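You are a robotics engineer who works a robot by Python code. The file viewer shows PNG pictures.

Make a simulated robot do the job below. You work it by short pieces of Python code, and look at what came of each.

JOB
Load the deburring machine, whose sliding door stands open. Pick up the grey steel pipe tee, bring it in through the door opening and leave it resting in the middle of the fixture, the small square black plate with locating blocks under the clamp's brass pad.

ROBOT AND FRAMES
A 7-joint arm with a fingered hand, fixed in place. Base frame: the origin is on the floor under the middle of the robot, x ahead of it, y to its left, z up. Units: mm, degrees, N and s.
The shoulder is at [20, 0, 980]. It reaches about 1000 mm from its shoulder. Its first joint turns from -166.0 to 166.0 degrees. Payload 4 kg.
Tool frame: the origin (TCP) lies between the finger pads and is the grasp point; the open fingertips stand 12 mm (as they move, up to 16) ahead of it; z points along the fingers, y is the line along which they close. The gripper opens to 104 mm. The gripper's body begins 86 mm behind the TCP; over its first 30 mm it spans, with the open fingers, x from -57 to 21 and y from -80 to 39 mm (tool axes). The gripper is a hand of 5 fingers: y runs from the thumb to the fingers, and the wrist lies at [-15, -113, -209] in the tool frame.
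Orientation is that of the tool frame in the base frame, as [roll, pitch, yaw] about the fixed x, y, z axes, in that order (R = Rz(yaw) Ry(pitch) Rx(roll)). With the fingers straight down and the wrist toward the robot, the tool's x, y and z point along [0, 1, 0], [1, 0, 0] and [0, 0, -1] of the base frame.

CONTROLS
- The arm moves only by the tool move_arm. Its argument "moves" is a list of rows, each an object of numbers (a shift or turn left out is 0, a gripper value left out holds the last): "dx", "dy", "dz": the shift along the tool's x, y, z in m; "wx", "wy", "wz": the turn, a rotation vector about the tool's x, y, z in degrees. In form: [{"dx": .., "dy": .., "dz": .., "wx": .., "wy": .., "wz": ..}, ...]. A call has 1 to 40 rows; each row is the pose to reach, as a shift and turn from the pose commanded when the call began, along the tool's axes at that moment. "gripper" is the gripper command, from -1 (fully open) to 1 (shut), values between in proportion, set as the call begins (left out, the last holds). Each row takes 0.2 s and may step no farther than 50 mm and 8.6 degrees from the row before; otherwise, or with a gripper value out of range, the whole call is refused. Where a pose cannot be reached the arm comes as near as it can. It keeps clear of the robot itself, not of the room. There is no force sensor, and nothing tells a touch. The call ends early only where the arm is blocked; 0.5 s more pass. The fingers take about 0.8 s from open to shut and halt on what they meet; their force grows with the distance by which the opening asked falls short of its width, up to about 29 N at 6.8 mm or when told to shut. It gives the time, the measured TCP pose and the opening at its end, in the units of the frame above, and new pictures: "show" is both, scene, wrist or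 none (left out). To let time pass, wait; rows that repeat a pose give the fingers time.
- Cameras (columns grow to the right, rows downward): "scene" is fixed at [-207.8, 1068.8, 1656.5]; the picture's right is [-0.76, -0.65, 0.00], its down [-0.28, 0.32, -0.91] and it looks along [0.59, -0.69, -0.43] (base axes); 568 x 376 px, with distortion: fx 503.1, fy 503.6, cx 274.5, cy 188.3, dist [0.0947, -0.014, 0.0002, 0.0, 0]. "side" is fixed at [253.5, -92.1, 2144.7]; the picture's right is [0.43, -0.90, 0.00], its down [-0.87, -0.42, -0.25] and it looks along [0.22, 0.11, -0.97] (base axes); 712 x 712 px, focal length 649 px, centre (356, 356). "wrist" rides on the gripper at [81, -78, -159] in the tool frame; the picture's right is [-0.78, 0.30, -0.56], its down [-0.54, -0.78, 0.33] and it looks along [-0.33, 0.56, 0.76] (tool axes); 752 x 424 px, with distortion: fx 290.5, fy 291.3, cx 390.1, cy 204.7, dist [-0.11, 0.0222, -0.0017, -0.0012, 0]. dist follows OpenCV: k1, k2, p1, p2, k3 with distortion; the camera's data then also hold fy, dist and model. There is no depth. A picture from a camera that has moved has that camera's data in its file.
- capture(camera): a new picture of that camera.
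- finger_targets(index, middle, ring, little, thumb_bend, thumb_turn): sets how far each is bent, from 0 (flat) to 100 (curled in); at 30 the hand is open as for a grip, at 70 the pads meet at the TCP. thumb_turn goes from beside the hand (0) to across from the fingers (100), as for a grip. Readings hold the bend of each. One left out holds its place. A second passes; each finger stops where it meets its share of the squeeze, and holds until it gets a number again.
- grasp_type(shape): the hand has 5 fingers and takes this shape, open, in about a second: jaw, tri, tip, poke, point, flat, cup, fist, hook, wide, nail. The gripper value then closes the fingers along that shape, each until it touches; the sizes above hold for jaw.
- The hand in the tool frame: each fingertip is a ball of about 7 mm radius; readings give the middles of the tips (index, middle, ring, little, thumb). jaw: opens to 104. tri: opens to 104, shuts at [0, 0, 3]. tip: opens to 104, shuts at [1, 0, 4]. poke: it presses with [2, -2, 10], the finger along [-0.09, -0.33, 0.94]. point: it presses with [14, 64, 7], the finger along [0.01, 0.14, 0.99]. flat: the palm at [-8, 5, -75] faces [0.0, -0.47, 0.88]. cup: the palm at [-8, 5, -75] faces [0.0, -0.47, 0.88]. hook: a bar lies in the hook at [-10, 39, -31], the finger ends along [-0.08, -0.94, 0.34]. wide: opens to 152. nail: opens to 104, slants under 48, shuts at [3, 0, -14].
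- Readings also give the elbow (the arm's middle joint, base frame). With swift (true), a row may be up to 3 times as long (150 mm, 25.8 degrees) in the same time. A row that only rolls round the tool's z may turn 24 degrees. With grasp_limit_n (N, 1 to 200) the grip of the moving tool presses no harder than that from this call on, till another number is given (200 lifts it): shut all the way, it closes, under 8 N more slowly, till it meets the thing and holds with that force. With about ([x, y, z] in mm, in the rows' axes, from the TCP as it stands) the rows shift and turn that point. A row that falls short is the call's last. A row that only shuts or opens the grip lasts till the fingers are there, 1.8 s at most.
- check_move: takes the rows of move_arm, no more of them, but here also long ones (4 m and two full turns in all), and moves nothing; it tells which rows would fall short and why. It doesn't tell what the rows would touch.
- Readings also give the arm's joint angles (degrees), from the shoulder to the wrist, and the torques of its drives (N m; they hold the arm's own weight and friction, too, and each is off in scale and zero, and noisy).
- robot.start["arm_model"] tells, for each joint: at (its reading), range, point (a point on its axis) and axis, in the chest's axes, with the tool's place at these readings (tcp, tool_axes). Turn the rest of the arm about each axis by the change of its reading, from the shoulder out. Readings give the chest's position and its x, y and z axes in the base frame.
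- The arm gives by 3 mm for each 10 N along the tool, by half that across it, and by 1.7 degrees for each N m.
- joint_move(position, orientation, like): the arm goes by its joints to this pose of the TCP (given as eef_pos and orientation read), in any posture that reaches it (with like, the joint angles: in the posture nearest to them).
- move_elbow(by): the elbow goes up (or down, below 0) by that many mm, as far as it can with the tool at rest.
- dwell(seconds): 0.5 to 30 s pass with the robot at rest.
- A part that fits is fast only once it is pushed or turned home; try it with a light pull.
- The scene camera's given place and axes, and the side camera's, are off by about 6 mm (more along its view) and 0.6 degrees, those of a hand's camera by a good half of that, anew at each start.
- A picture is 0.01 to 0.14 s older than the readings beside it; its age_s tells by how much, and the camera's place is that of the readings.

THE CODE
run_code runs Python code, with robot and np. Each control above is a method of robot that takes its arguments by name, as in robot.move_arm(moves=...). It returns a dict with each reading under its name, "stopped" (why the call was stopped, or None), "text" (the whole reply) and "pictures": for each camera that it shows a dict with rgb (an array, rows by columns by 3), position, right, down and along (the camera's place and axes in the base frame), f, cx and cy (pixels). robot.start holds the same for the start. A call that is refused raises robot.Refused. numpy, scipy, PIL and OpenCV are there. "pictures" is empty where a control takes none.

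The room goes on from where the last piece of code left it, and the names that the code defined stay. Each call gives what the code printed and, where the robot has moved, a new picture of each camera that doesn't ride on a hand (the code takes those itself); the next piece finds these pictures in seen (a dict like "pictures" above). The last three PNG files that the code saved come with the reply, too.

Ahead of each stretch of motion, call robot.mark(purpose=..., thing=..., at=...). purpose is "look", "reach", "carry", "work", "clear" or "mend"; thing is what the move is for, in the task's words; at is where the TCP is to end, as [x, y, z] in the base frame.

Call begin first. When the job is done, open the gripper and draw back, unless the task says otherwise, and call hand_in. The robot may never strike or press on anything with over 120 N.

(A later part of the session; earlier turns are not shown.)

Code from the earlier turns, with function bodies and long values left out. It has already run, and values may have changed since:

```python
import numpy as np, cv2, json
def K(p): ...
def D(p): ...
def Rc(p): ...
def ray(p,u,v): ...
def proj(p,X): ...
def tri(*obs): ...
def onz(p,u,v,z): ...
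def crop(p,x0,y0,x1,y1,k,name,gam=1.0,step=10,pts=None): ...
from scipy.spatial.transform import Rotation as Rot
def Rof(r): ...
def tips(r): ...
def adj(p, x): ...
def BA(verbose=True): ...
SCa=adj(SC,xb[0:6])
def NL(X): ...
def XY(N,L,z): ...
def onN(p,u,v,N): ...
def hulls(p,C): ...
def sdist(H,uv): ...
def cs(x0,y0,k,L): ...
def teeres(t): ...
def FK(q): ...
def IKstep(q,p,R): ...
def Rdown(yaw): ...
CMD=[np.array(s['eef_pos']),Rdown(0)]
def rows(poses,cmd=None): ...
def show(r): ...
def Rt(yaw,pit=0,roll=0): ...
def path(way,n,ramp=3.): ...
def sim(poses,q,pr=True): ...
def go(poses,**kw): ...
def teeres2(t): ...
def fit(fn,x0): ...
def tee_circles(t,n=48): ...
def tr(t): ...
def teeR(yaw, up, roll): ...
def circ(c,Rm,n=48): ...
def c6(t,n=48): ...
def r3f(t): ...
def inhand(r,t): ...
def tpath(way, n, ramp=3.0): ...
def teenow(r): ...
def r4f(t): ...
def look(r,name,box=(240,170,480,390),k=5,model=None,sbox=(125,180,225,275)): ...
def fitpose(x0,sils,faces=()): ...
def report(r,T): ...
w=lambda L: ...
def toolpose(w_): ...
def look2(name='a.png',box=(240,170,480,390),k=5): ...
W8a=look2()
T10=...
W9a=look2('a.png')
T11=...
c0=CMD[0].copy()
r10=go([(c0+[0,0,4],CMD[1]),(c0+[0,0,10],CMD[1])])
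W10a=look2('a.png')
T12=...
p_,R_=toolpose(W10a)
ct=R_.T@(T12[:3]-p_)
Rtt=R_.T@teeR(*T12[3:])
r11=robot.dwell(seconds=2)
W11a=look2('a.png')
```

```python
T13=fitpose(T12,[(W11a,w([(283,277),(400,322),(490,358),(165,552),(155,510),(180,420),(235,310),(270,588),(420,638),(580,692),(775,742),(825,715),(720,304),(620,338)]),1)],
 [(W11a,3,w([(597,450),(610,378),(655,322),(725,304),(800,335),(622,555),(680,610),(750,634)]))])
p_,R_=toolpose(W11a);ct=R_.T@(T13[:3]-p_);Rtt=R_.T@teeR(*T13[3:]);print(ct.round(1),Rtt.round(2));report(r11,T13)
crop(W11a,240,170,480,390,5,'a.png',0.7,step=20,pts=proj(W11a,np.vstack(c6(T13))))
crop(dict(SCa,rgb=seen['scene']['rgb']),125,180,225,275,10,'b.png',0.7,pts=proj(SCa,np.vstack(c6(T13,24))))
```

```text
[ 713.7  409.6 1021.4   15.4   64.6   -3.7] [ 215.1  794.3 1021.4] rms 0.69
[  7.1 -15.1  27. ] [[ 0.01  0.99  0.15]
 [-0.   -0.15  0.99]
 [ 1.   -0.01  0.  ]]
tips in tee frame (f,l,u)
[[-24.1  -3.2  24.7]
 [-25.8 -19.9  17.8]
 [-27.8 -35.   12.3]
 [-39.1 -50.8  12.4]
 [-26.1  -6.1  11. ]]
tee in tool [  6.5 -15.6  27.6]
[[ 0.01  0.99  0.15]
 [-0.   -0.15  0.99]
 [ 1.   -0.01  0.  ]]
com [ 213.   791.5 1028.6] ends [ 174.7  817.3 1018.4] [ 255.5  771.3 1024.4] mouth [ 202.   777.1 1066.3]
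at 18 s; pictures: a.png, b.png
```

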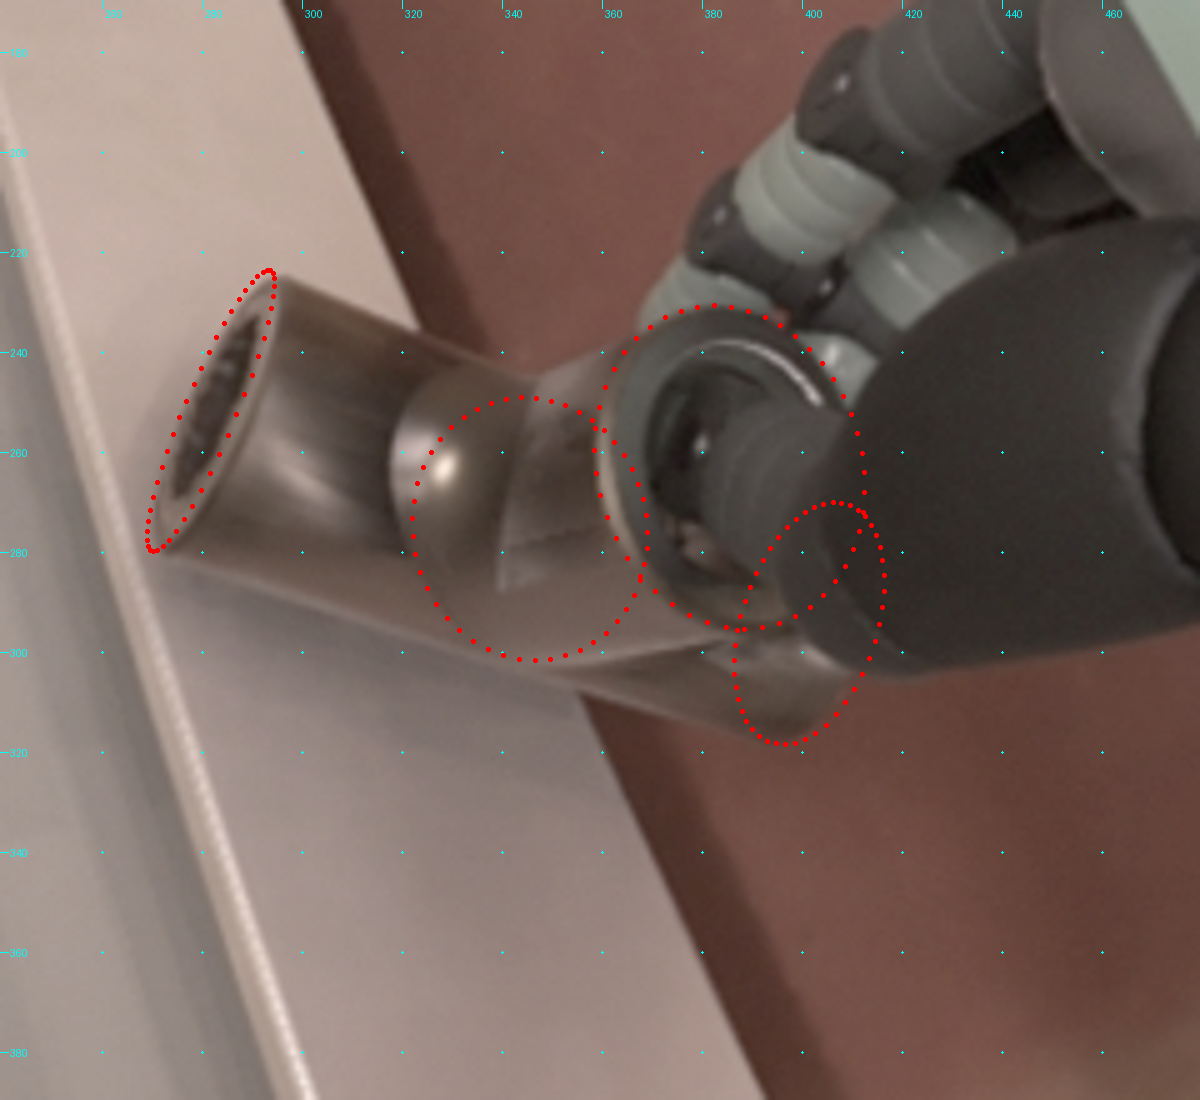

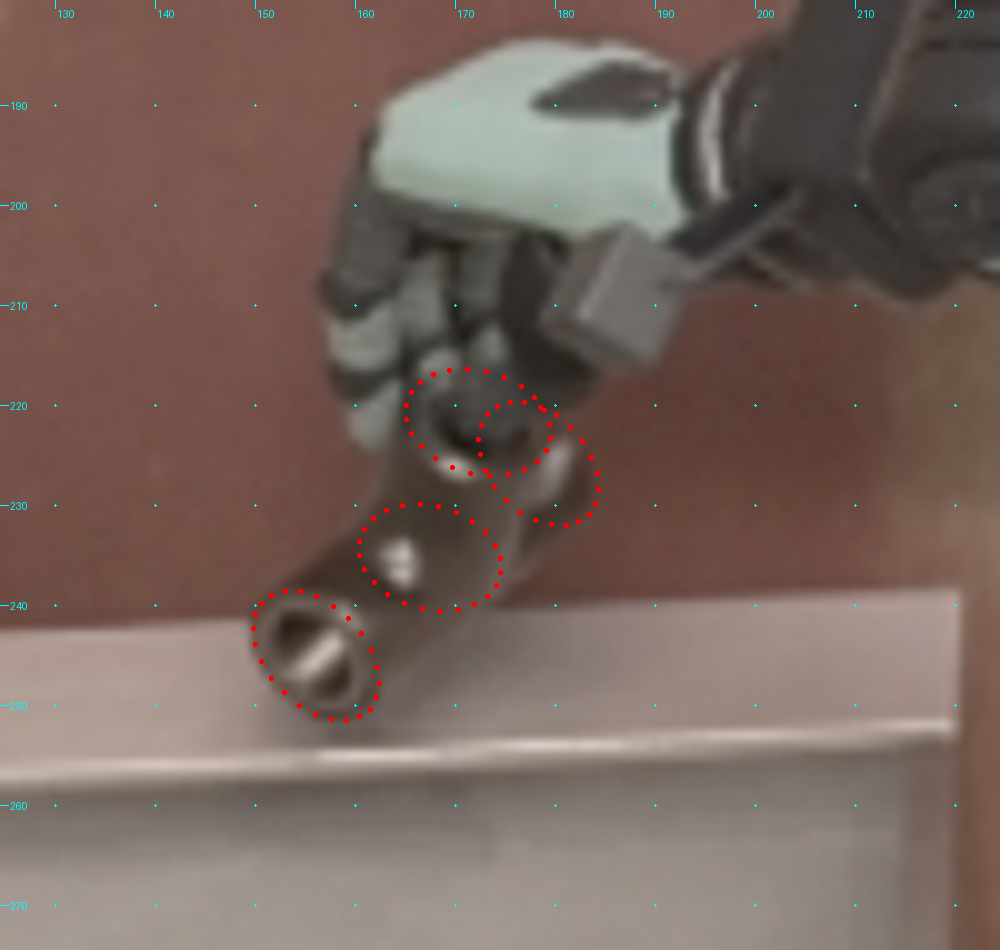

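```python
BOX={'tank':(-600,240,664,1400,0,990),'cab':(330,1200,445,1500,0,2000),'jamb':(398,440,376,450,0,2000),'sill':(319,415,-800,440,0,935),
'door':(360,400,-700,-70,930,2000),'handle':(305,365,-175,-130,1380,1700),'bed':(553,1100,-400,376,0,1020),'plate':(582,720,-13,137,1000,1039),
'pad':(651,693,41,83,1240,1400),'cyl':(618,800,12,108,1365,1900),'hoses':(560,700,170,330,1000,1085),'col':(790,900,50,150,1000,1400)}
def boxd(P,b):
    lo=np.array(b[0::2]);hi=np.array(b[1::2]);return np.linalg.norm(np.maximum(np.maximum(lo-P,P-hi),0),axis=1)
HAND=[((-15,-113,-209),55),((-15,-71,-153),50),((-15,-45,-120),42),((-15,0,-100),40),((-35,35,-80),25),((5,35,-80),22),((6,50,-35),14),((-43,50,-45),14),((0,-32,-75),20),((90,-85,-168),30),((50,-80,-165),15),((-43,8,-12),9),((-27,4,0),8)]
def body(q):
    p,R,Ps,_=FK(q);S=[(p+R@np.array(h),r) for h,r in HAND]
    S+=[(Ps[3]+(Ps[5]-Ps[3])*t,55 if t>0 else 70) for t in np.linspace(0,.9,7)]+[(Ps[1]+(Ps[3]-Ps[1])*t,60) for t in (.4,.7)]
    return np.array([a for a,_ in S]),np.array([b for _,b in S]),p,R,Ps
def sim2(poses,q,tee=True):
    for p,R in poses:
        q=IKstep(q,p,R);C,rad,p,R,Ps=body(q);Cn=NL(C)
        d={k:(boxd(Cn,b)-rad).min() for k,b in BOX.items()};d['mast']=(np.linalg.norm(C[:,:2]-[-190,15],axis=1)-rad-35).min()
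        k=min(d,key=d.get);txt=''
        if tee:
            Tn=NL(np.vstack(circ(p+R@ct,R@Rtt,12)));dt={k_:boxd(Tn,b).min() for k_,b in BOX.items()};kt=min(dt,key=dt.get);txt=f'tee {kt} {dt[kt]:.0f}'
        print(NL(p+R@ct).round(),q.round(0),'elb',NL(Ps[3]).round(),'wr',NL(Ps[5]).round(),k,round(d[k]),txt)
    return q
c0=CMD[0]+CMD[1]@ct;print(NL(c0))
pa=tpath([[*c0,7,26],[*XY(213,785,1026),12,42],[*XY(210,765,1034),16,62]],9,2.)
pb=tpath([[*XY(210,765,1034),16,62],[*XY(212,700,1080),10,70],[*XY(225,580,1110),-8,75],[*XY(260,440,1115),-32,75],[*XY(335,290,1115),-50,75],[*XY(450,160,1112),-54,75],[*XY(570,80,1105),-48,75],[*XY(655,62,1095),-45,75]],30)
q=sim2(pa,np.array(r11['joint angles']));print();q=sim2(pb,q)
print(robot.check_move(moves=rows(pa+pb))['text'])
```

```text
[ 214.1  795.9 1022.8]
[ 214.  795. 1023.] [-58.  47. -44.  62.  -2.  21.  36.] elb [ -49.  285. 1240.] wr [ 112.  625. 1186.] cab 48 tee tank 12
[ 214.  791. 1024.] [-62.  47. -49.  68.  -3.  12.  39.] elb [ -69.  279. 1241.] wr [ 108.  607. 1169.] cab 53 tee tank 12
[ 213.  787. 1025.] [-68.  49. -57.  75.  -3.   1.  44.] elb [ -98.  277. 1231.] wr [ 106.  586. 1145.] cab 59 tee tank 13
[ 213.  782. 1027.] [-72.  52. -64.  80.  -0.  -9.  46.] elb [-125.  281. 1213.] wr [ 106.  570. 1123.] tank 62 tee tank 14
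[ 212.  778. 1028.] [-76.  56. -70.  84.   4. -16.  48.] elb [-147.  286. 1192.] wr [ 105.  557. 1104.] tank 62 tee tank 15
[ 211.  774. 1030.] [-78.  60. -74.  87.   8. -22.  48.] elb [-163.  291. 1171.] wr [ 106.  547. 1088.] tank 61 tee tank 16
[ 211.  769. 1032.] [-79.  63. -76.  89.  13. -26.  49.] elb [-176.  296. 1151.] wr [ 106.  538. 1072.] tank 56 tee tank 18
[ 210.  766. 1034.] [-80.  66. -78.  91.  16. -29.  48.] elb [-184.  299. 1137.] wr [ 106.  533. 1062.] tank 53 tee tank 19
[ 210.  765. 1034.] [-80.  67. -78.  91.  18. -30.  48.] elb [-186.  300. 1132.] wr [ 106.  532. 1058.] tank 52 tee tank 20

[ 210.  760. 1038.] [-81.  67. -79.  92.  18. -30.  48.] elb [-190.  298. 1131.] wr [ 104.  528. 1059.] tank 55 tee tank 23
[ 210.  747. 1048.] [-83.  67. -81.  95.  21. -31.  47.] elb [-200.  292. 1128.] wr [ 100.  516. 1061.] tank 65 tee tank 34
[ 211.  724. 1065.] [-86.  68. -84.  99.  25. -32.  46.] elb [-217.  282. 1120.] wr [  92.  496. 1065.] tank 81 tee tank 51
[ 212.  695. 1082.] [-89.  70. -88. 103.  29. -32.  44.] elb [-236.  270. 1109.] wr [  82.  474. 1069.] cab 85 tee tank 68
[ 215.  664. 1095.] [-93.  73. -92. 107.  34. -29.  42.] elb [-256.  257. 1092.] wr [  69.  453. 1072.] cab 87 tee cab 67
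[ 218.  630. 1103.] [-96.  77. -96. 111.  40. -25.  39.] elb [-275.  245. 1068.] wr [  55.  434. 1074.] cab 89 tee cab 65
[ 222.  596. 1108.] [ -99.   82. -100.  114.   45.  -19.   36.] elb [-290.  235. 1036.] wr [  42.  417. 1076.] cab 91 tee cab 63
[ 228.  562. 1112.] [-100.   88. -105.  116.   51.  -11.   33.] elb [-298.  230.  995.] wr [  30.  402. 1077.] cab 91 tee cab 60
[ 235.  529. 1113.] [-100.   95. -110.  119.   55.   -2.   31.] elb [-297.  230.  947.] wr [  22.  390. 1078.] cab 90 tee cab 56
[ 243.  496. 1114.] [ -99.  102. -115.  120.   56.    6.   30.] elb [-287.  233.  904.] wr [  17.  379. 1080.] cab 86 tee cab 51
[ 252.  463. 1115.] [ -97.  106. -119.  122.   55.   13.   31.] elb [-275.  237.  875.] wr [  16.  369. 1081.] cab 83 tee cab 50
[ 263.  431. 1115.] [ -96.  109. -121.  124.   53.   17.   32.] elb [-265.  241.  858.] wr [  19.  358. 1081.] cab 88 tee cab 61
[ 276.  399. 1115.] [ -95.  110. -122.  126.   51.   19.   32.] elb [-257.  246.  850.] wr [  27.  346. 1082.] cab 96 tee cab 44
[ 290.  368. 1115.] [ -93.  110. -123.  128.   50.   19.   31.] elb [-251.  252.  848.] wr [  38.  332. 1082.] cab 101 tee cab 39
[ 306.  337. 1115.] [ -91.  110. -122.  130.   49.   18.   30.] elb [-245.  260.  852.] wr [  52.  318. 1082.] cab 113 tee cab 61
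[ 323.  308. 1115.] [ -90.  108. -121.  132.   49.   15.   29.] elb [-240.  270.  862.] wr [  69.  301. 1081.] jamb 121 tee jamb 60
[ 342.  279. 1115.] [ -88.  105. -120.  134.   50.   11.   27.] elb [-236.  283.  882.] wr [  88.  283. 1081.] jamb 122 tee jamb 62
[ 363.  252. 1114.] [ -86.  100. -117.  136.   51.    5.   25.] elb [-231.  296.  914.] wr [ 108.  264. 1081.] jamb 129 tee jamb 79
[ 385.  226. 1114.] [ -84.   93. -114.  138.   51.   -4.   24.] elb [-224.  309.  962.] wr [ 131.  243. 1080.] jamb 141 tee jamb 102
[ 408.  201. 1113.] [ -81.   84. -111.  139.   48.  -15.   23.] elb [-209.  319. 1023.] wr [ 154.  220. 1080.] cab 141 tee jamb 126
[ 432.  177. 1113.] [ -77.   74. -108.  139.   43.  -25.   25.] elb [-180.  324. 1085.] wr [ 178.  196. 1079.] sill 137 tee hoses 106
[ 458.  153. 1112.] [ -71.   66. -105.  139.   37.  -35.   28.] elb [-138.  325. 1137.] wr [ 204.  170. 1078.] sill 127 tee hoses 81
[ 484.  131. 1111.] [ -64.   59. -103.  139.   30.  -43.   32.] elb [ -89.  322. 1179.] wr [ 230.  142. 1077.] sill 113 tee hoses 56
[ 512.  110. 1109.] [-55.  53. -99. 137.  23. -50.  35.] elb [ -38.  314. 1209.] wr [ 257.  115. 1076.] sill 99 tee hoses 34
[ 541.   93. 1108.] [-45.  50. -95. 134.  18. -56.  37.] elb [  12.  304. 1227.] wr [ 287.   90. 1074.] sill 88 tee hoses 34
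[ 572.   79. 1105.] [-36.  48. -90. 130.  15. -60.  40.] elb [  58.  294. 1235.] wr [ 318.   70. 1071.] sill 81 tee plate 42
[ 604.   70. 1101.] [-28.  48. -85. 125.  13. -62.  42.] elb [  98.  286. 1233.] wr [ 350.   56. 1067.] door 71 tee plate 38
[ 632.   65. 1098.] [-22.  50. -82. 121.  12. -63.  43.] elb [ 128.  281. 1227.] wr [ 379.   46. 1064.] door 61 tee plate 34
[ 649.   63. 1096.] [-19.  51. -80. 118.  12. -63.  44.] elb [ 144.  278. 1222.] wr [ 396.   41. 1062.] plate 56 tee plate 32
[ 655.   62. 1095.] [-18.  51. -79. 117.  12. -63.  44.] elb [ 150.  276. 1220.] wr [ 401.   40. 1061.] plate 53 tee plate 32
every row is in reach
fingertips at the last pose, as now bent (base frame): [[496.0, -409.0, 1124.0], [481.0, -420.0, 1121.0], [468.0, -429.0, 1119.0], [449.0, -433.0, 1124.0], [488.0, -408.0, 1112.0]]
at 18 s; pictures: scene, side
```

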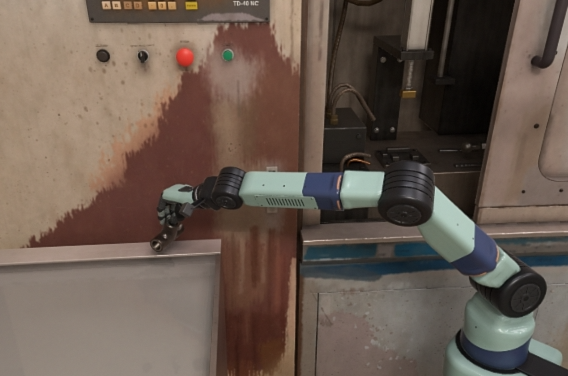

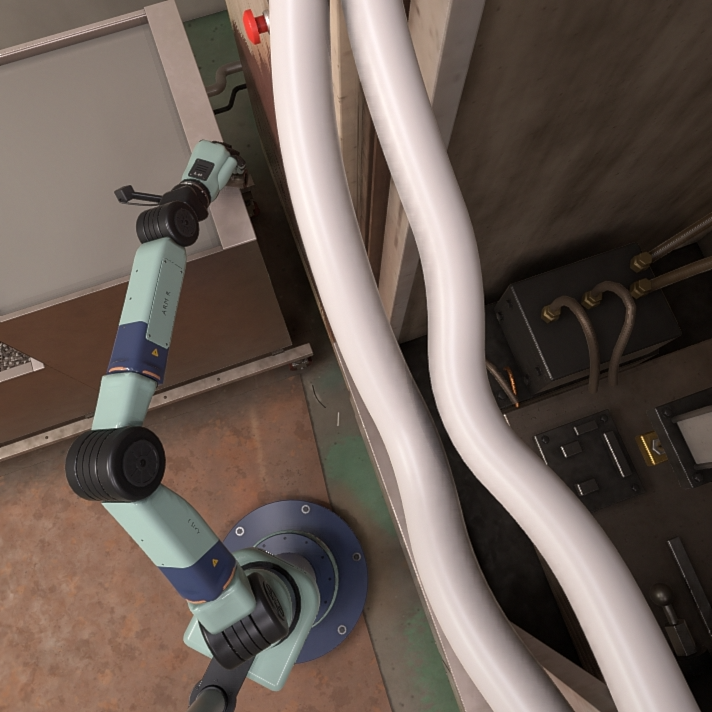

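```python
pa=tpath([[*c0,7,26],[*XY(212,785,1027),18,42],[*XY(208,765,1036),27,60]],9,2.)
pb=tpath([[*XY(208,765,1036),27,60],[*XY(205,700,1085),24,66],[*XY(215,580,1125),12,70],[*XY(250,440,1140),-8,70],[*XY(330,305,1140),-27,70],[*XY(450,170,1130),-40,72],[*XY(570,80,1112),-45,75],[*XY(655,62,1097),-45,75]],28)
q=sim2(pa,np.array(r11['joint angles']));print();q=sim2(pb,q)
print(robot.check_move(moves=rows(pa+pb))['text'])
```

```text
[ 214.  795. 1023.] [-58.  47. -43.  62.  -2.  20.  35.] elb [ -46.  284. 1242.] wr [ 114.  624. 1186.] cab 48 tee tank 12
[ 213.  791. 1024.] [-60.  45. -45.  69.  -3.   9.  35.] elb [ -55.  273. 1250.] wr [ 116.  603. 1169.] cab 52 tee tank 12
[ 212.  787. 1026.] [-62.  44. -47.  76.  -4.  -4.  35.] elb [ -64.  266. 1255.] wr [ 123.  578. 1146.] cab 58 tee tank 14
[ 212.  782. 1028.] [-64.  44. -49.  82.  -4. -15.  35.] elb [ -70.  263. 1255.] wr [ 131.  559. 1125.] cab 61 tee tank 16
[ 211.  778. 1030.] [-64.  44. -50.  85.  -3. -24.  35.] elb [ -73.  264. 1254.] wr [ 138.  544. 1108.] cab 64 tee tank 17
[ 210.  774. 1032.] [-65.  45. -51.  88.  -2. -31.  35.] elb [ -76.  266. 1251.] wr [ 143.  533. 1093.] tank 65 tee tank 18
[ 209.  769. 1034.] [-65.  45. -52.  90.  -0. -37.  34.] elb [ -78.  268. 1249.] wr [ 147.  524. 1081.] tank 63 tee tank 20
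[ 208.  766. 1036.] [-65.  46. -52.  91.   1. -41.  34.] elb [ -78.  270. 1246.] wr [ 150.  519. 1072.] tank 61 tee tank 21
[ 208.  765. 1036.] [-65.  46. -52.  92.   1. -42.  34.] elb [ -79.  271. 1246.] wr [ 151.  517. 1069.] tank 60 tee tank 22

[ 208.  760. 1040.] [-65.  45. -52.  93.   2. -43.  33.] elb [ -80.  267. 1248.] wr [ 150.  512. 1071.] tank 65 tee tank 26
[ 207.  746. 1052.] [-67.  43. -54.  96.   3. -45.  32.] elb [ -85.  256. 1257.] wr [ 146.  498. 1076.] cab 72 tee tank 38
[ 205.  721. 1071.] [-70.  40. -56. 100.   4. -47.  30.] elb [ -91.  236. 1271.] wr [ 140.  473. 1085.] cab 76 tee tank 57
[ 205.  690. 1091.] [-75.  36. -59. 106.   7. -49.  26.] elb [ -98.  210. 1287.] wr [ 131.  444. 1094.] cab 79 tee cab 75
[ 207.  656. 1105.] [-80.  32. -63. 111.  10. -51.  21.] elb [-103.  181. 1302.] wr [ 120.  414. 1101.] cab 80 tee cab 73
[ 210.  620. 1116.] [-87.  28. -68. 116.  14. -51.  15.] elb [-106.  149. 1315.] wr [ 108.  384. 1108.] cab 80 tee cab 70
[ 214.  584. 1124.] [-95.  24. -74. 121.  20. -52.   8.] elb [-105.  115. 1328.] wr [  96.  356. 1113.] cab 80 tee cab 66
[ 220.  547. 1130.] [-105.   20.  -82.  125.   26.  -53.   -1.] elb [-100.   80. 1338.] wr [  83.  330. 1118.] cab 78 tee cab 61
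[ 228.  510. 1135.] [-118.   18.  -93.  128.   33.  -54.  -10.] elb [ -95.   47. 1343.] wr [  72.  307. 1122.] mast 73 tee cab 55
[ 238.  475. 1138.] [-130.   19. -105.  131.   40.  -53.  -15.] elb [-111.   25. 1340.] wr [  63.  287. 1126.] mast 48 tee cab 47
[ 250.  440. 1140.] [-135.   24. -112.  134.   45.  -50.  -16.] elb [-143.   15. 1327.] wr [  59.  268. 1128.] mast 34 tee cab 46
[ 265.  406. 1141.] [-136.   28. -116.  136.   49.  -48.  -17.] elb [-167.   10. 1315.] wr [  60.  252. 1130.] mast 31 tee cab 69
[ 283.  373. 1141.] [-137.   31. -120.  138.   51.  -47.  -19.] elb [-182.    9. 1307.] wr [  66.  237. 1130.] mast 33 tee cab 59
[ 304.  342. 1141.] [-136.   32. -123.  139.   51.  -46.  -20.] elb [-188.   11. 1302.] wr [  76.  222. 1130.] mast 37 tee cab 62
[ 325.  311. 1140.] [-134.   32. -126.  141.   50.  -47.  -19.] elb [-188.   16. 1303.] wr [  90.  208. 1129.] mast 41 tee jamb 75
[ 348.  282. 1139.] [-133.   31. -129.  142.   47.  -48.  -18.] elb [-180.   22. 1308.] wr [ 107.  193. 1127.] mast 45 tee jamb 65
[ 372.  254. 1138.] [-130.   28. -132.  142.   43.  -50.  -17.] elb [-166.   29. 1315.] wr [ 127.  178. 1124.] mast 49 tee jamb 76
[ 396.  226. 1136.] [-128.   25. -135.  143.   38.  -52.  -15.] elb [-145.   34. 1325.] wr [ 148.  162. 1120.] mast 53 tee jamb 100
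[ 422.  199. 1133.] [-125.   21. -138.  142.   32.  -55.  -13.] elb [-119.   37. 1336.] wr [ 171.  145. 1116.] mast 58 tee hoses 124
[ 448.  172. 1130.] [-122.   16. -140.  142.   27.  -59.  -11.] elb [ -88.   37. 1346.] wr [ 196.  127. 1110.] mast 66 tee hoses 106
[ 475.  145. 1127.] [-119.   10. -143.  140.   21.  -62.  -10.] elb [ -52.   33. 1355.] wr [ 222.  108. 1103.] mast 77 tee hoses 78
[ 504.  120. 1123.] [-117.    5. -145.  138.   16.  -66.  -10.] elb [ -14.   24. 1360.] wr [ 250.   90. 1095.] mast 92 tee hoses 50
[ 533.   99. 1118.] [-115.   -2. -147.  135.   12.  -69.  -10.] elb [  24.   10. 1361.] wr [ 280.   73. 1087.] door 95 tee hoses 34
[ 566.   82. 1113.] [-113.   -8. -148.  131.    8.  -70.  -10.] elb [  61.   -5. 1358.] wr [ 312.   59. 1079.] door 79 tee hoses 44
[ 600.   71. 1107.] [-113.  -14. -149.  126.    5.  -71.  -11.] elb [  97.  -20. 1350.] wr [ 347.   50. 1072.] door 64 tee plate 43
[ 630.   65. 1101.] [-113.  -18. -150.  121.    3.  -70.  -12.] elb [ 125.  -31. 1342.] wr [ 377.   44. 1067.] door 51 tee plate 38
[ 649.   63. 1098.] [-113.  -21. -150.  118.    2.  -69.  -13.] elb [ 141.  -36. 1336.] wr [ 395.   41. 1064.] door 41 tee plate 35
[ 655.   62. 1097.] [-113.  -22. -150.  117.    2.  -69.  -13.] elb [ 146.  -38. 1334.] wr [ 401.   40. 1063.] door 38 tee plate 34
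every row is in reach
fingertips at the last pose, as now bent (base frame): [[496.0, -409.0, 1126.0], [481.0, -420.0, 1123.0], [468.0, -429.0, 1121.0], [449.0, -433.0, 1126.0], [488.0, -408.0, 1114.0]]
at 18 s; pictures: scene, side
```

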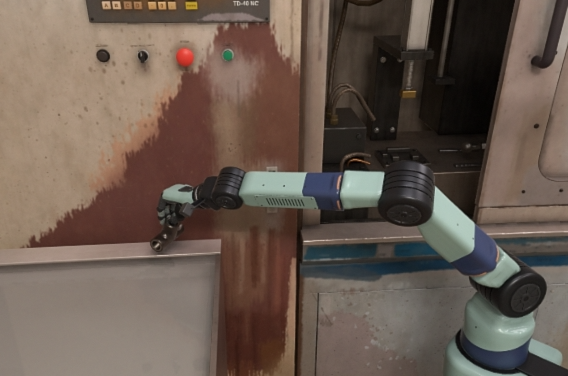

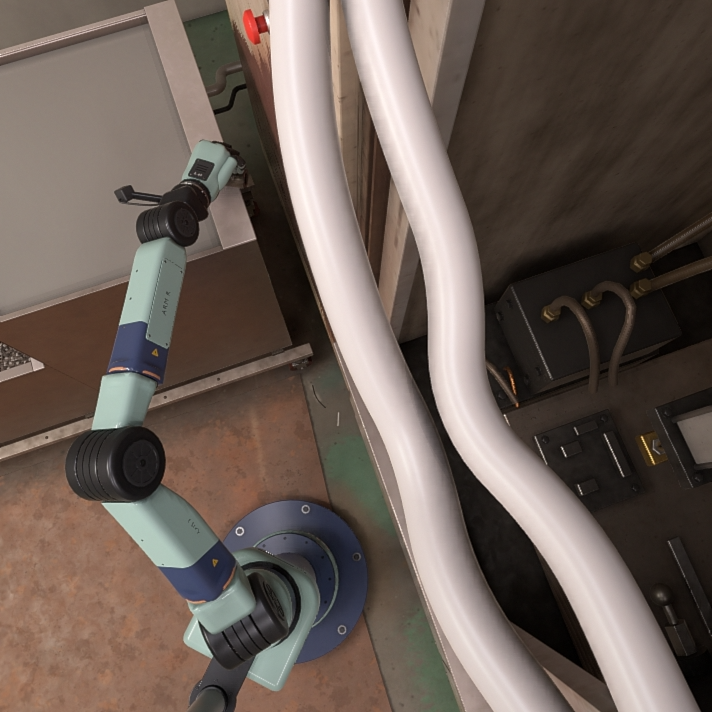

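```python
pa=tpath([[*c0,7,26],[*XY(212,785,1026),16,42],[*XY(209,765,1035),23,60]],9,2.)
q=sim2(pa,np.array(r11['joint angles']))
robot.mark(purpose='carry',thing='grey steel pipe tee',at=[497,-410,1080])
r12=go(pa)
W12a=look2('a.png')
crop(dict(SCa,rgb=robot.capture(camera='scene')['pictures']['scene']['rgb']),140,170,300,280,8,'b.png',0.7,pts=proj(SCa,np.vstack(teenow(r12))[::2]))
```

```text
[ 214.  795. 1023.] [-58.  47. -44.  62.  -2.  20.  36.] elb [ -47.  284. 1242.] wr [ 113.  624. 1186.] cab 48 tee tank 12
[ 213.  791. 1024.] [-61.  46. -47.  69.  -3.  10.  37.] elb [ -60.  275. 1247.] wr [ 114.  604. 1168.] cab 53 tee tank 12
[ 212.  787. 1025.] [-65.  46. -51.  76.  -3.  -3.  38.] elb [ -77.  270. 1247.] wr [ 117.  580. 1145.] cab 58 tee tank 13
[ 212.  782. 1027.] [-67.  47. -55.  81.  -2. -13.  39.] elb [ -91.  270. 1241.] wr [ 122.  562. 1124.] tank 62 tee tank 14
[ 211.  778. 1029.] [-69.  48. -58.  85.   0. -22.  39.] elb [-101.  272. 1235.] wr [ 127.  548. 1106.] tank 63 tee tank 16
[ 210.  774. 1031.] [-70.  49. -60.  88.   3. -28.  39.] elb [-109.  275. 1228.] wr [ 130.  537. 1092.] tank 64 tee tank 17
[ 210.  769. 1033.] [-71.  50. -61.  90.   5. -34.  38.] elb [-114.  278. 1223.] wr [ 132.  529. 1079.] tank 61 tee tank 19
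[ 209.  766. 1034.] [-71.  51. -61.  91.   7. -37.  38.] elb [-118.  280. 1219.] wr [ 134.  523. 1071.] tank 59 tee tank 20
[ 209.  765. 1035.] [-71.  52. -62.  92.   7. -38.  38.] elb [-119.  280. 1217.] wr [ 134.  522. 1068.] tank 59 tee tank 21
{'stopped': None, 'time_s': 20.6, 'eef_pos': [676.1, 379.7, 1060.0], 'orientation': [120.1, 0.0, 113.1], 'opening': 0.7, 'bend': [70.0, 70.0, 71.0, 71.0, 70.0, 100.0], 'fingertips': [[6.6, 6.8, 2.1], [-12.1, 5.4, 2.8], [-26.4, 2.0, 0.1], [-42.1, 4.5, -11.1], [0.0, -4.8, 2.0]], 'joint angles': [-70.6, 50.2, -59.7, 91.9, 7.0, -38.5, 35.9], 'joint torques': [-0.1, -23.28, -7.5, -7.96, 1.02, -2.24, 0.2], 'elbow': [116.7, 276.6, 1222.9]} elbow NL [-113.1  278.1 1222.9]
err [-0.8 -0.7 -1.6] [-0.04  0.09  0.1 ]
at 21 s; pictures: scene, side, a.png, b.png
```

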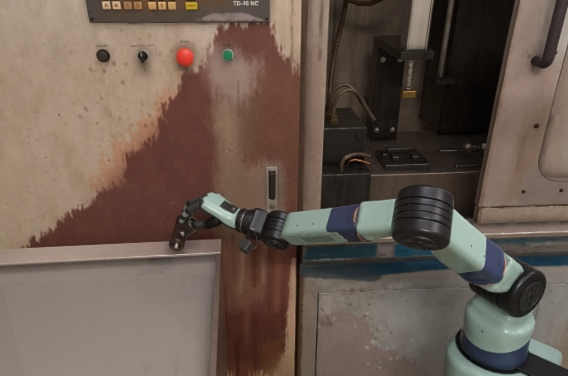

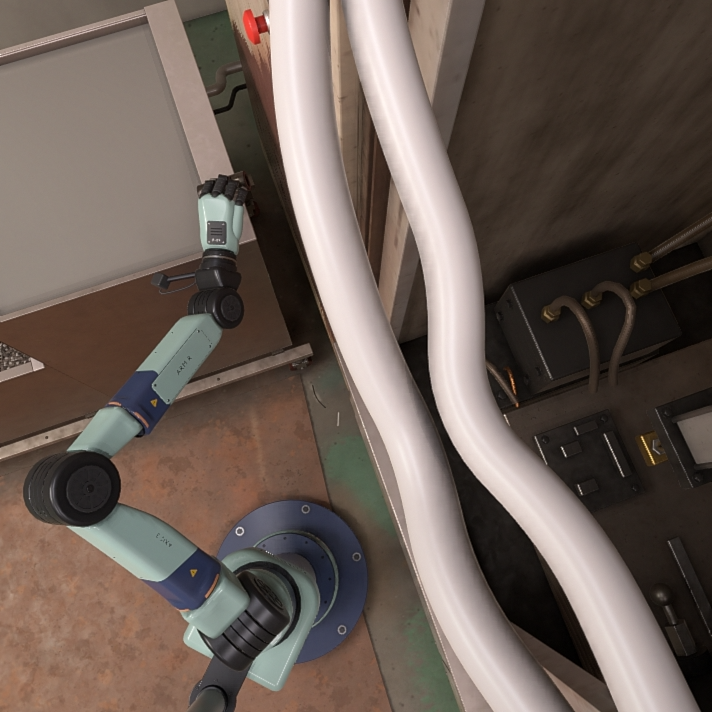

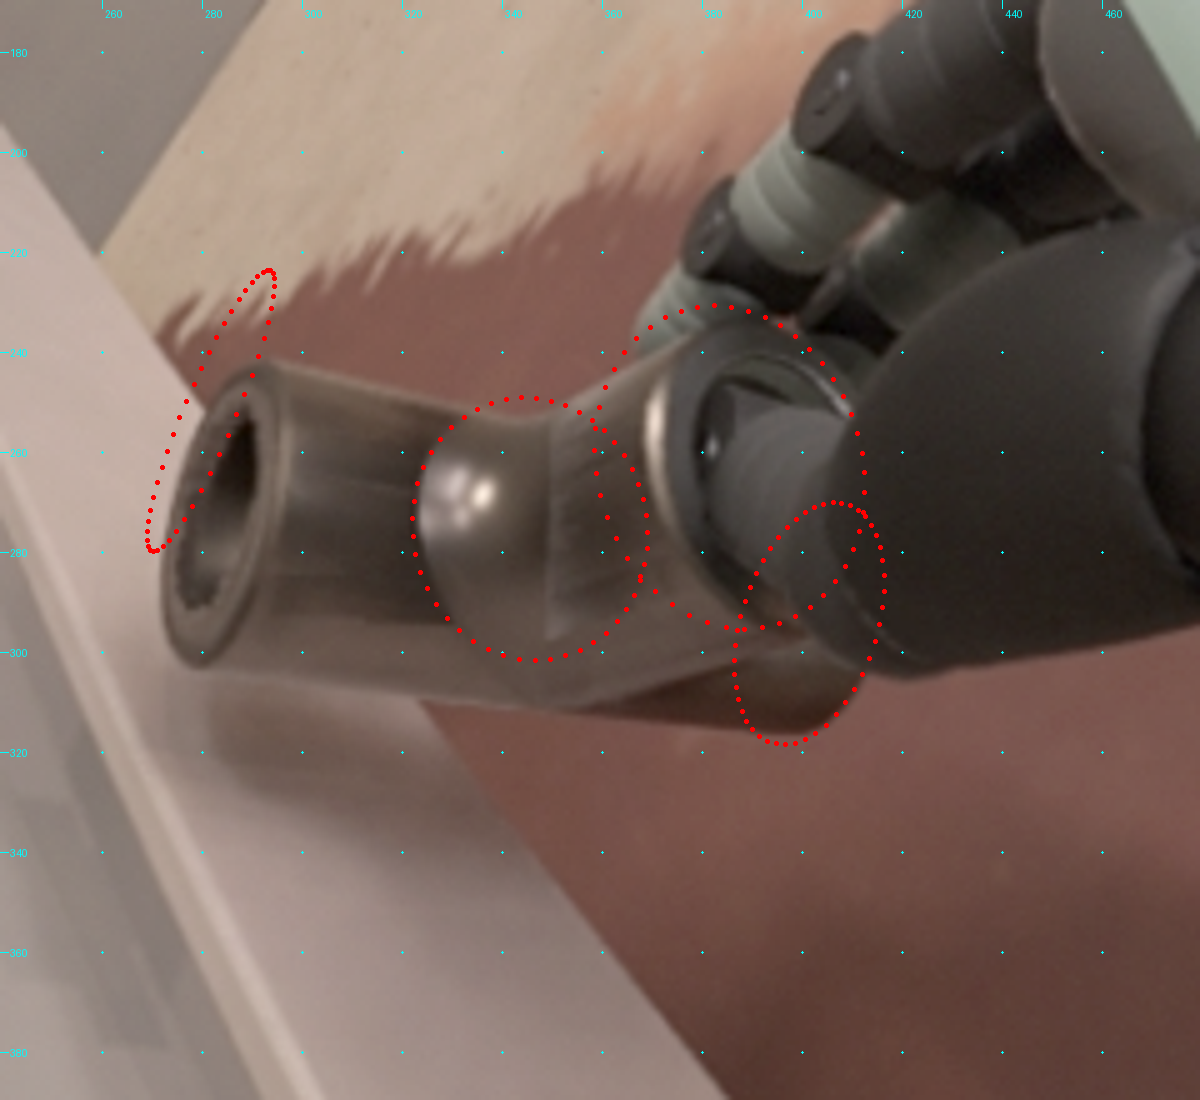

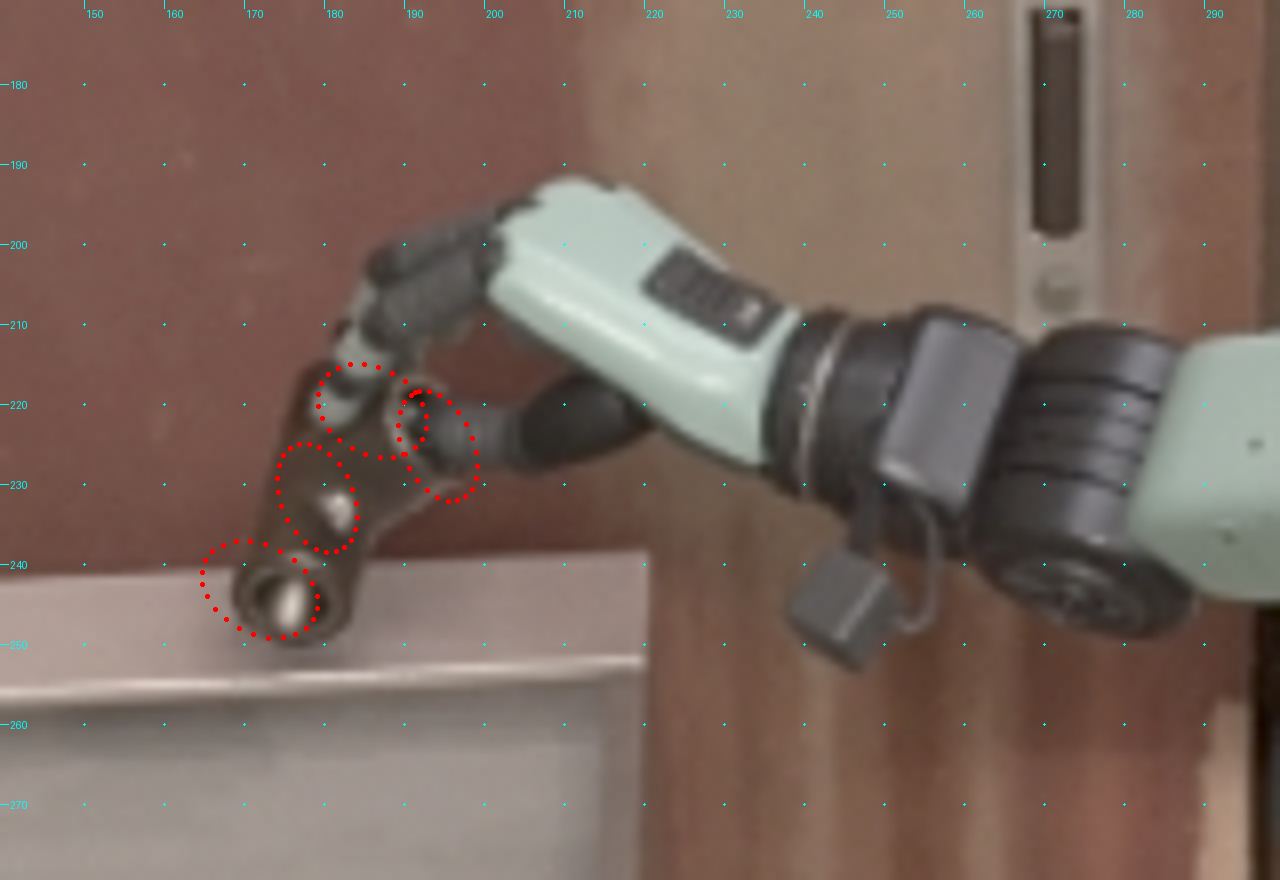

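```python
SC12=dict(SCa,rgb=seen['scene']['rgb'])
def guess(r):
    Rm=Rof(r)@Rtt;e=Rot.from_matrix(Rm).as_euler('ZXY',degrees=True);return np.r_[np.array(r['eef_pos'])+Rof(r)@ct,e[0],e[2],e[1]]
def upd(w_,T):
    global ct,Rtt
    p_,R_=toolpose(w_);ct=R_.T@(T[:3]-p_);Rtt=R_.T@teeR(*T[3:]);print('ct',ct.round(1));print(Rtt.round(2))
T14=fitpose(guess(r12),[(W12a,w([(265,362),(380,390),(450,407),(200,666),(160,580),(175,485),(215,400),(300,685),(480,706),(680,725),(790,736),(850,708),(600,392),(690,338)]),1),
 (SCa,cs(140,170,8,[(232,600),(255,632),(300,645),(345,620),(360,560),(262,500),(280,430),(310,368)]),.7)],
 [(W12a,3,w([(647,420),(668,362),(735,317),(665,530),(715,600)])),(W12a,0,w([(287,420),(278,530),(240,630),(160,580),(175,485),(215,400)]))])
upd(W12a,T14);report(r12,T14)
crop(W12a,240,170,480,390,5,'a.png',0.7,step=20,pts=proj(W12a,np.vstack(c6(T14))))
crop(SC12,150,180,230,260,12,'b.png',0.7,pts=proj(SCa,np.vstack(c6(T14,24))))
```

```text
[ 692.3  388.  1029.6   36.9   40.   -12.8] [ 215.1  763.9 1029.6] rms 0.83
ct [  2.2 -19.1  29.9]
[[ 0.04  0.95  0.32]
 [-0.15 -0.31  0.94]
 [ 0.99 -0.09  0.13]]
tips in tee frame (f,l,u)
[[-31.9   0.2  20.5]
 [-31.8 -17.1  13.3]
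 [-34.6 -29.4   5.2]
 [-46.8 -44.    1.1]
 [-30.5  -2.5   7.5]]
tee in tool [  1.3 -17.2  31. ]
[[ 0.04  0.95  0.32]
 [-0.15 -0.31  0.94]
 [ 0.99 -0.09  0.13]]
com [ 213.1  758.  1034.6] ends [ 170.1  770.3 1019.3] [ 260.1  757.5 1039.9] mouth [ 202.7  727.1 1060.8]
at 21 s; pictures: a.png, b.png
```

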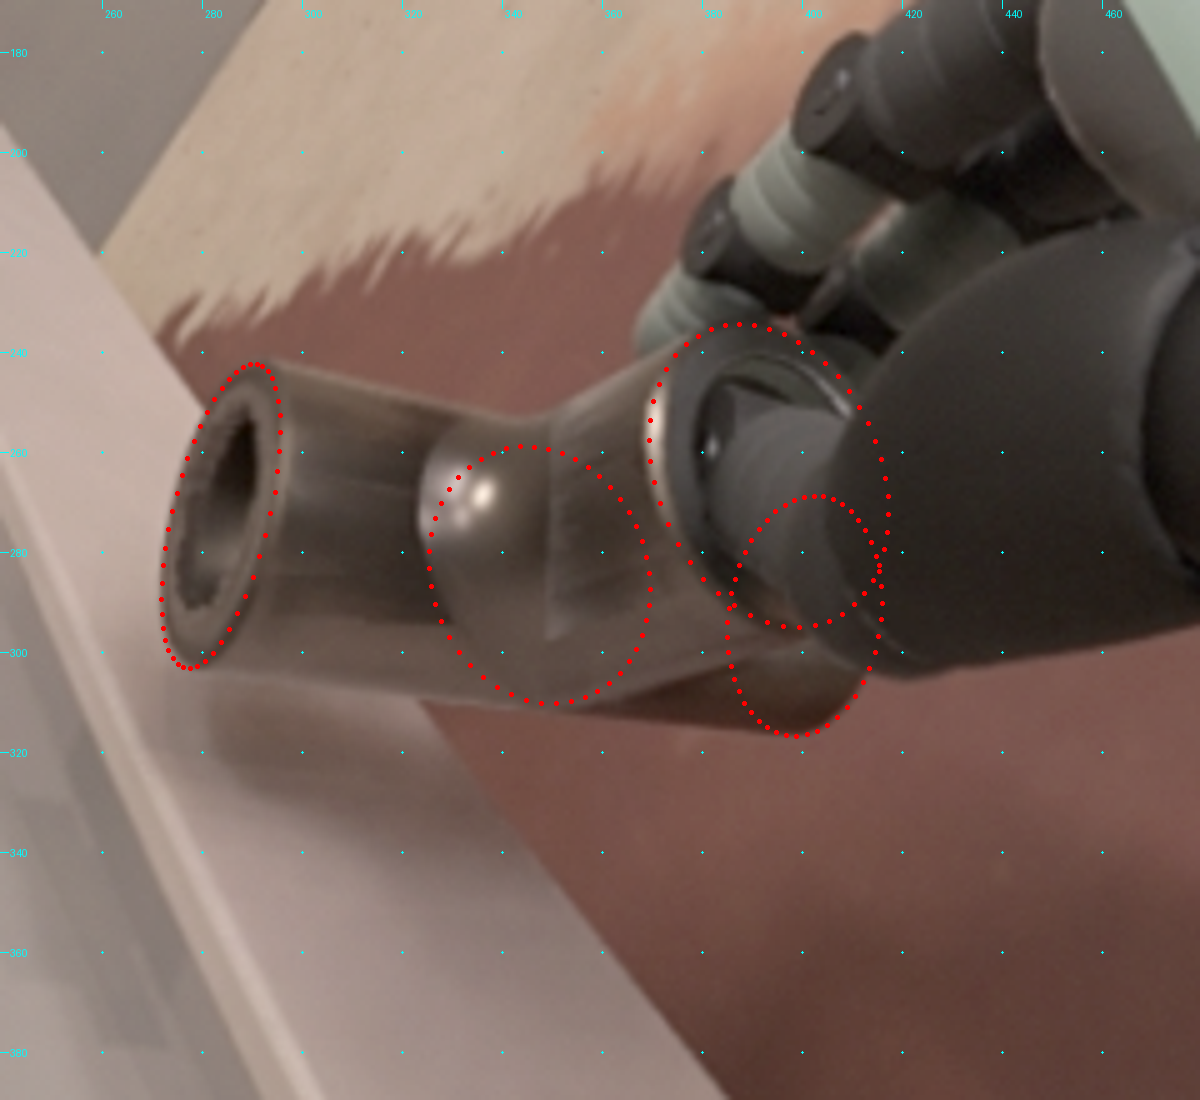

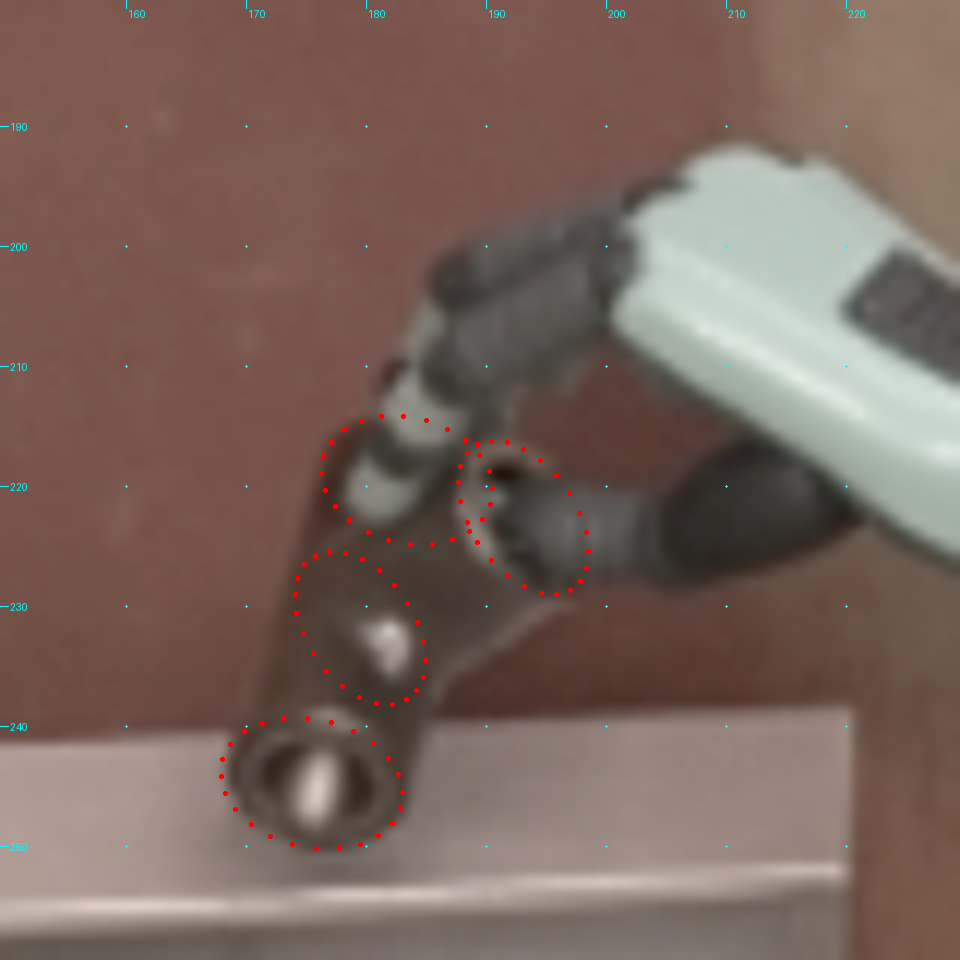

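```python
r13=robot.dwell(seconds=2);show(r13)
W13a=look2('a.png')
```

```text
{'stopped': None, 'time_s': 22.6, 'eef_pos': [676.1, 379.4, 1060.0], 'orientation': [120.3, -0.1, 113.2], 'opening': 0.9, 'bend': [70.0, 71.0, 71.0, 71.0, 70.0, 100.0], 'fingertips': [[4.6, 6.4, 2.7], [-11.1, 4.5, 3.1], [-26.4, 2.0, 0.1], [-42.1, 4.5, -11.1], [0.7, -6.1, 2.0]], 'joint angles': [-70.5, 50.2, -59.7, 91.9, 7.0, -38.5, 35.9], 'joint torques': [-0.55, -23.04, -7.77, -8.33, 1.1, -2.16, 0.1], 'elbow': [116.7, 276.6, 1222.9]} elbow NL [-113.1  278.1 1222.9]
at 23 s; pictures: scene, side, a.png
```

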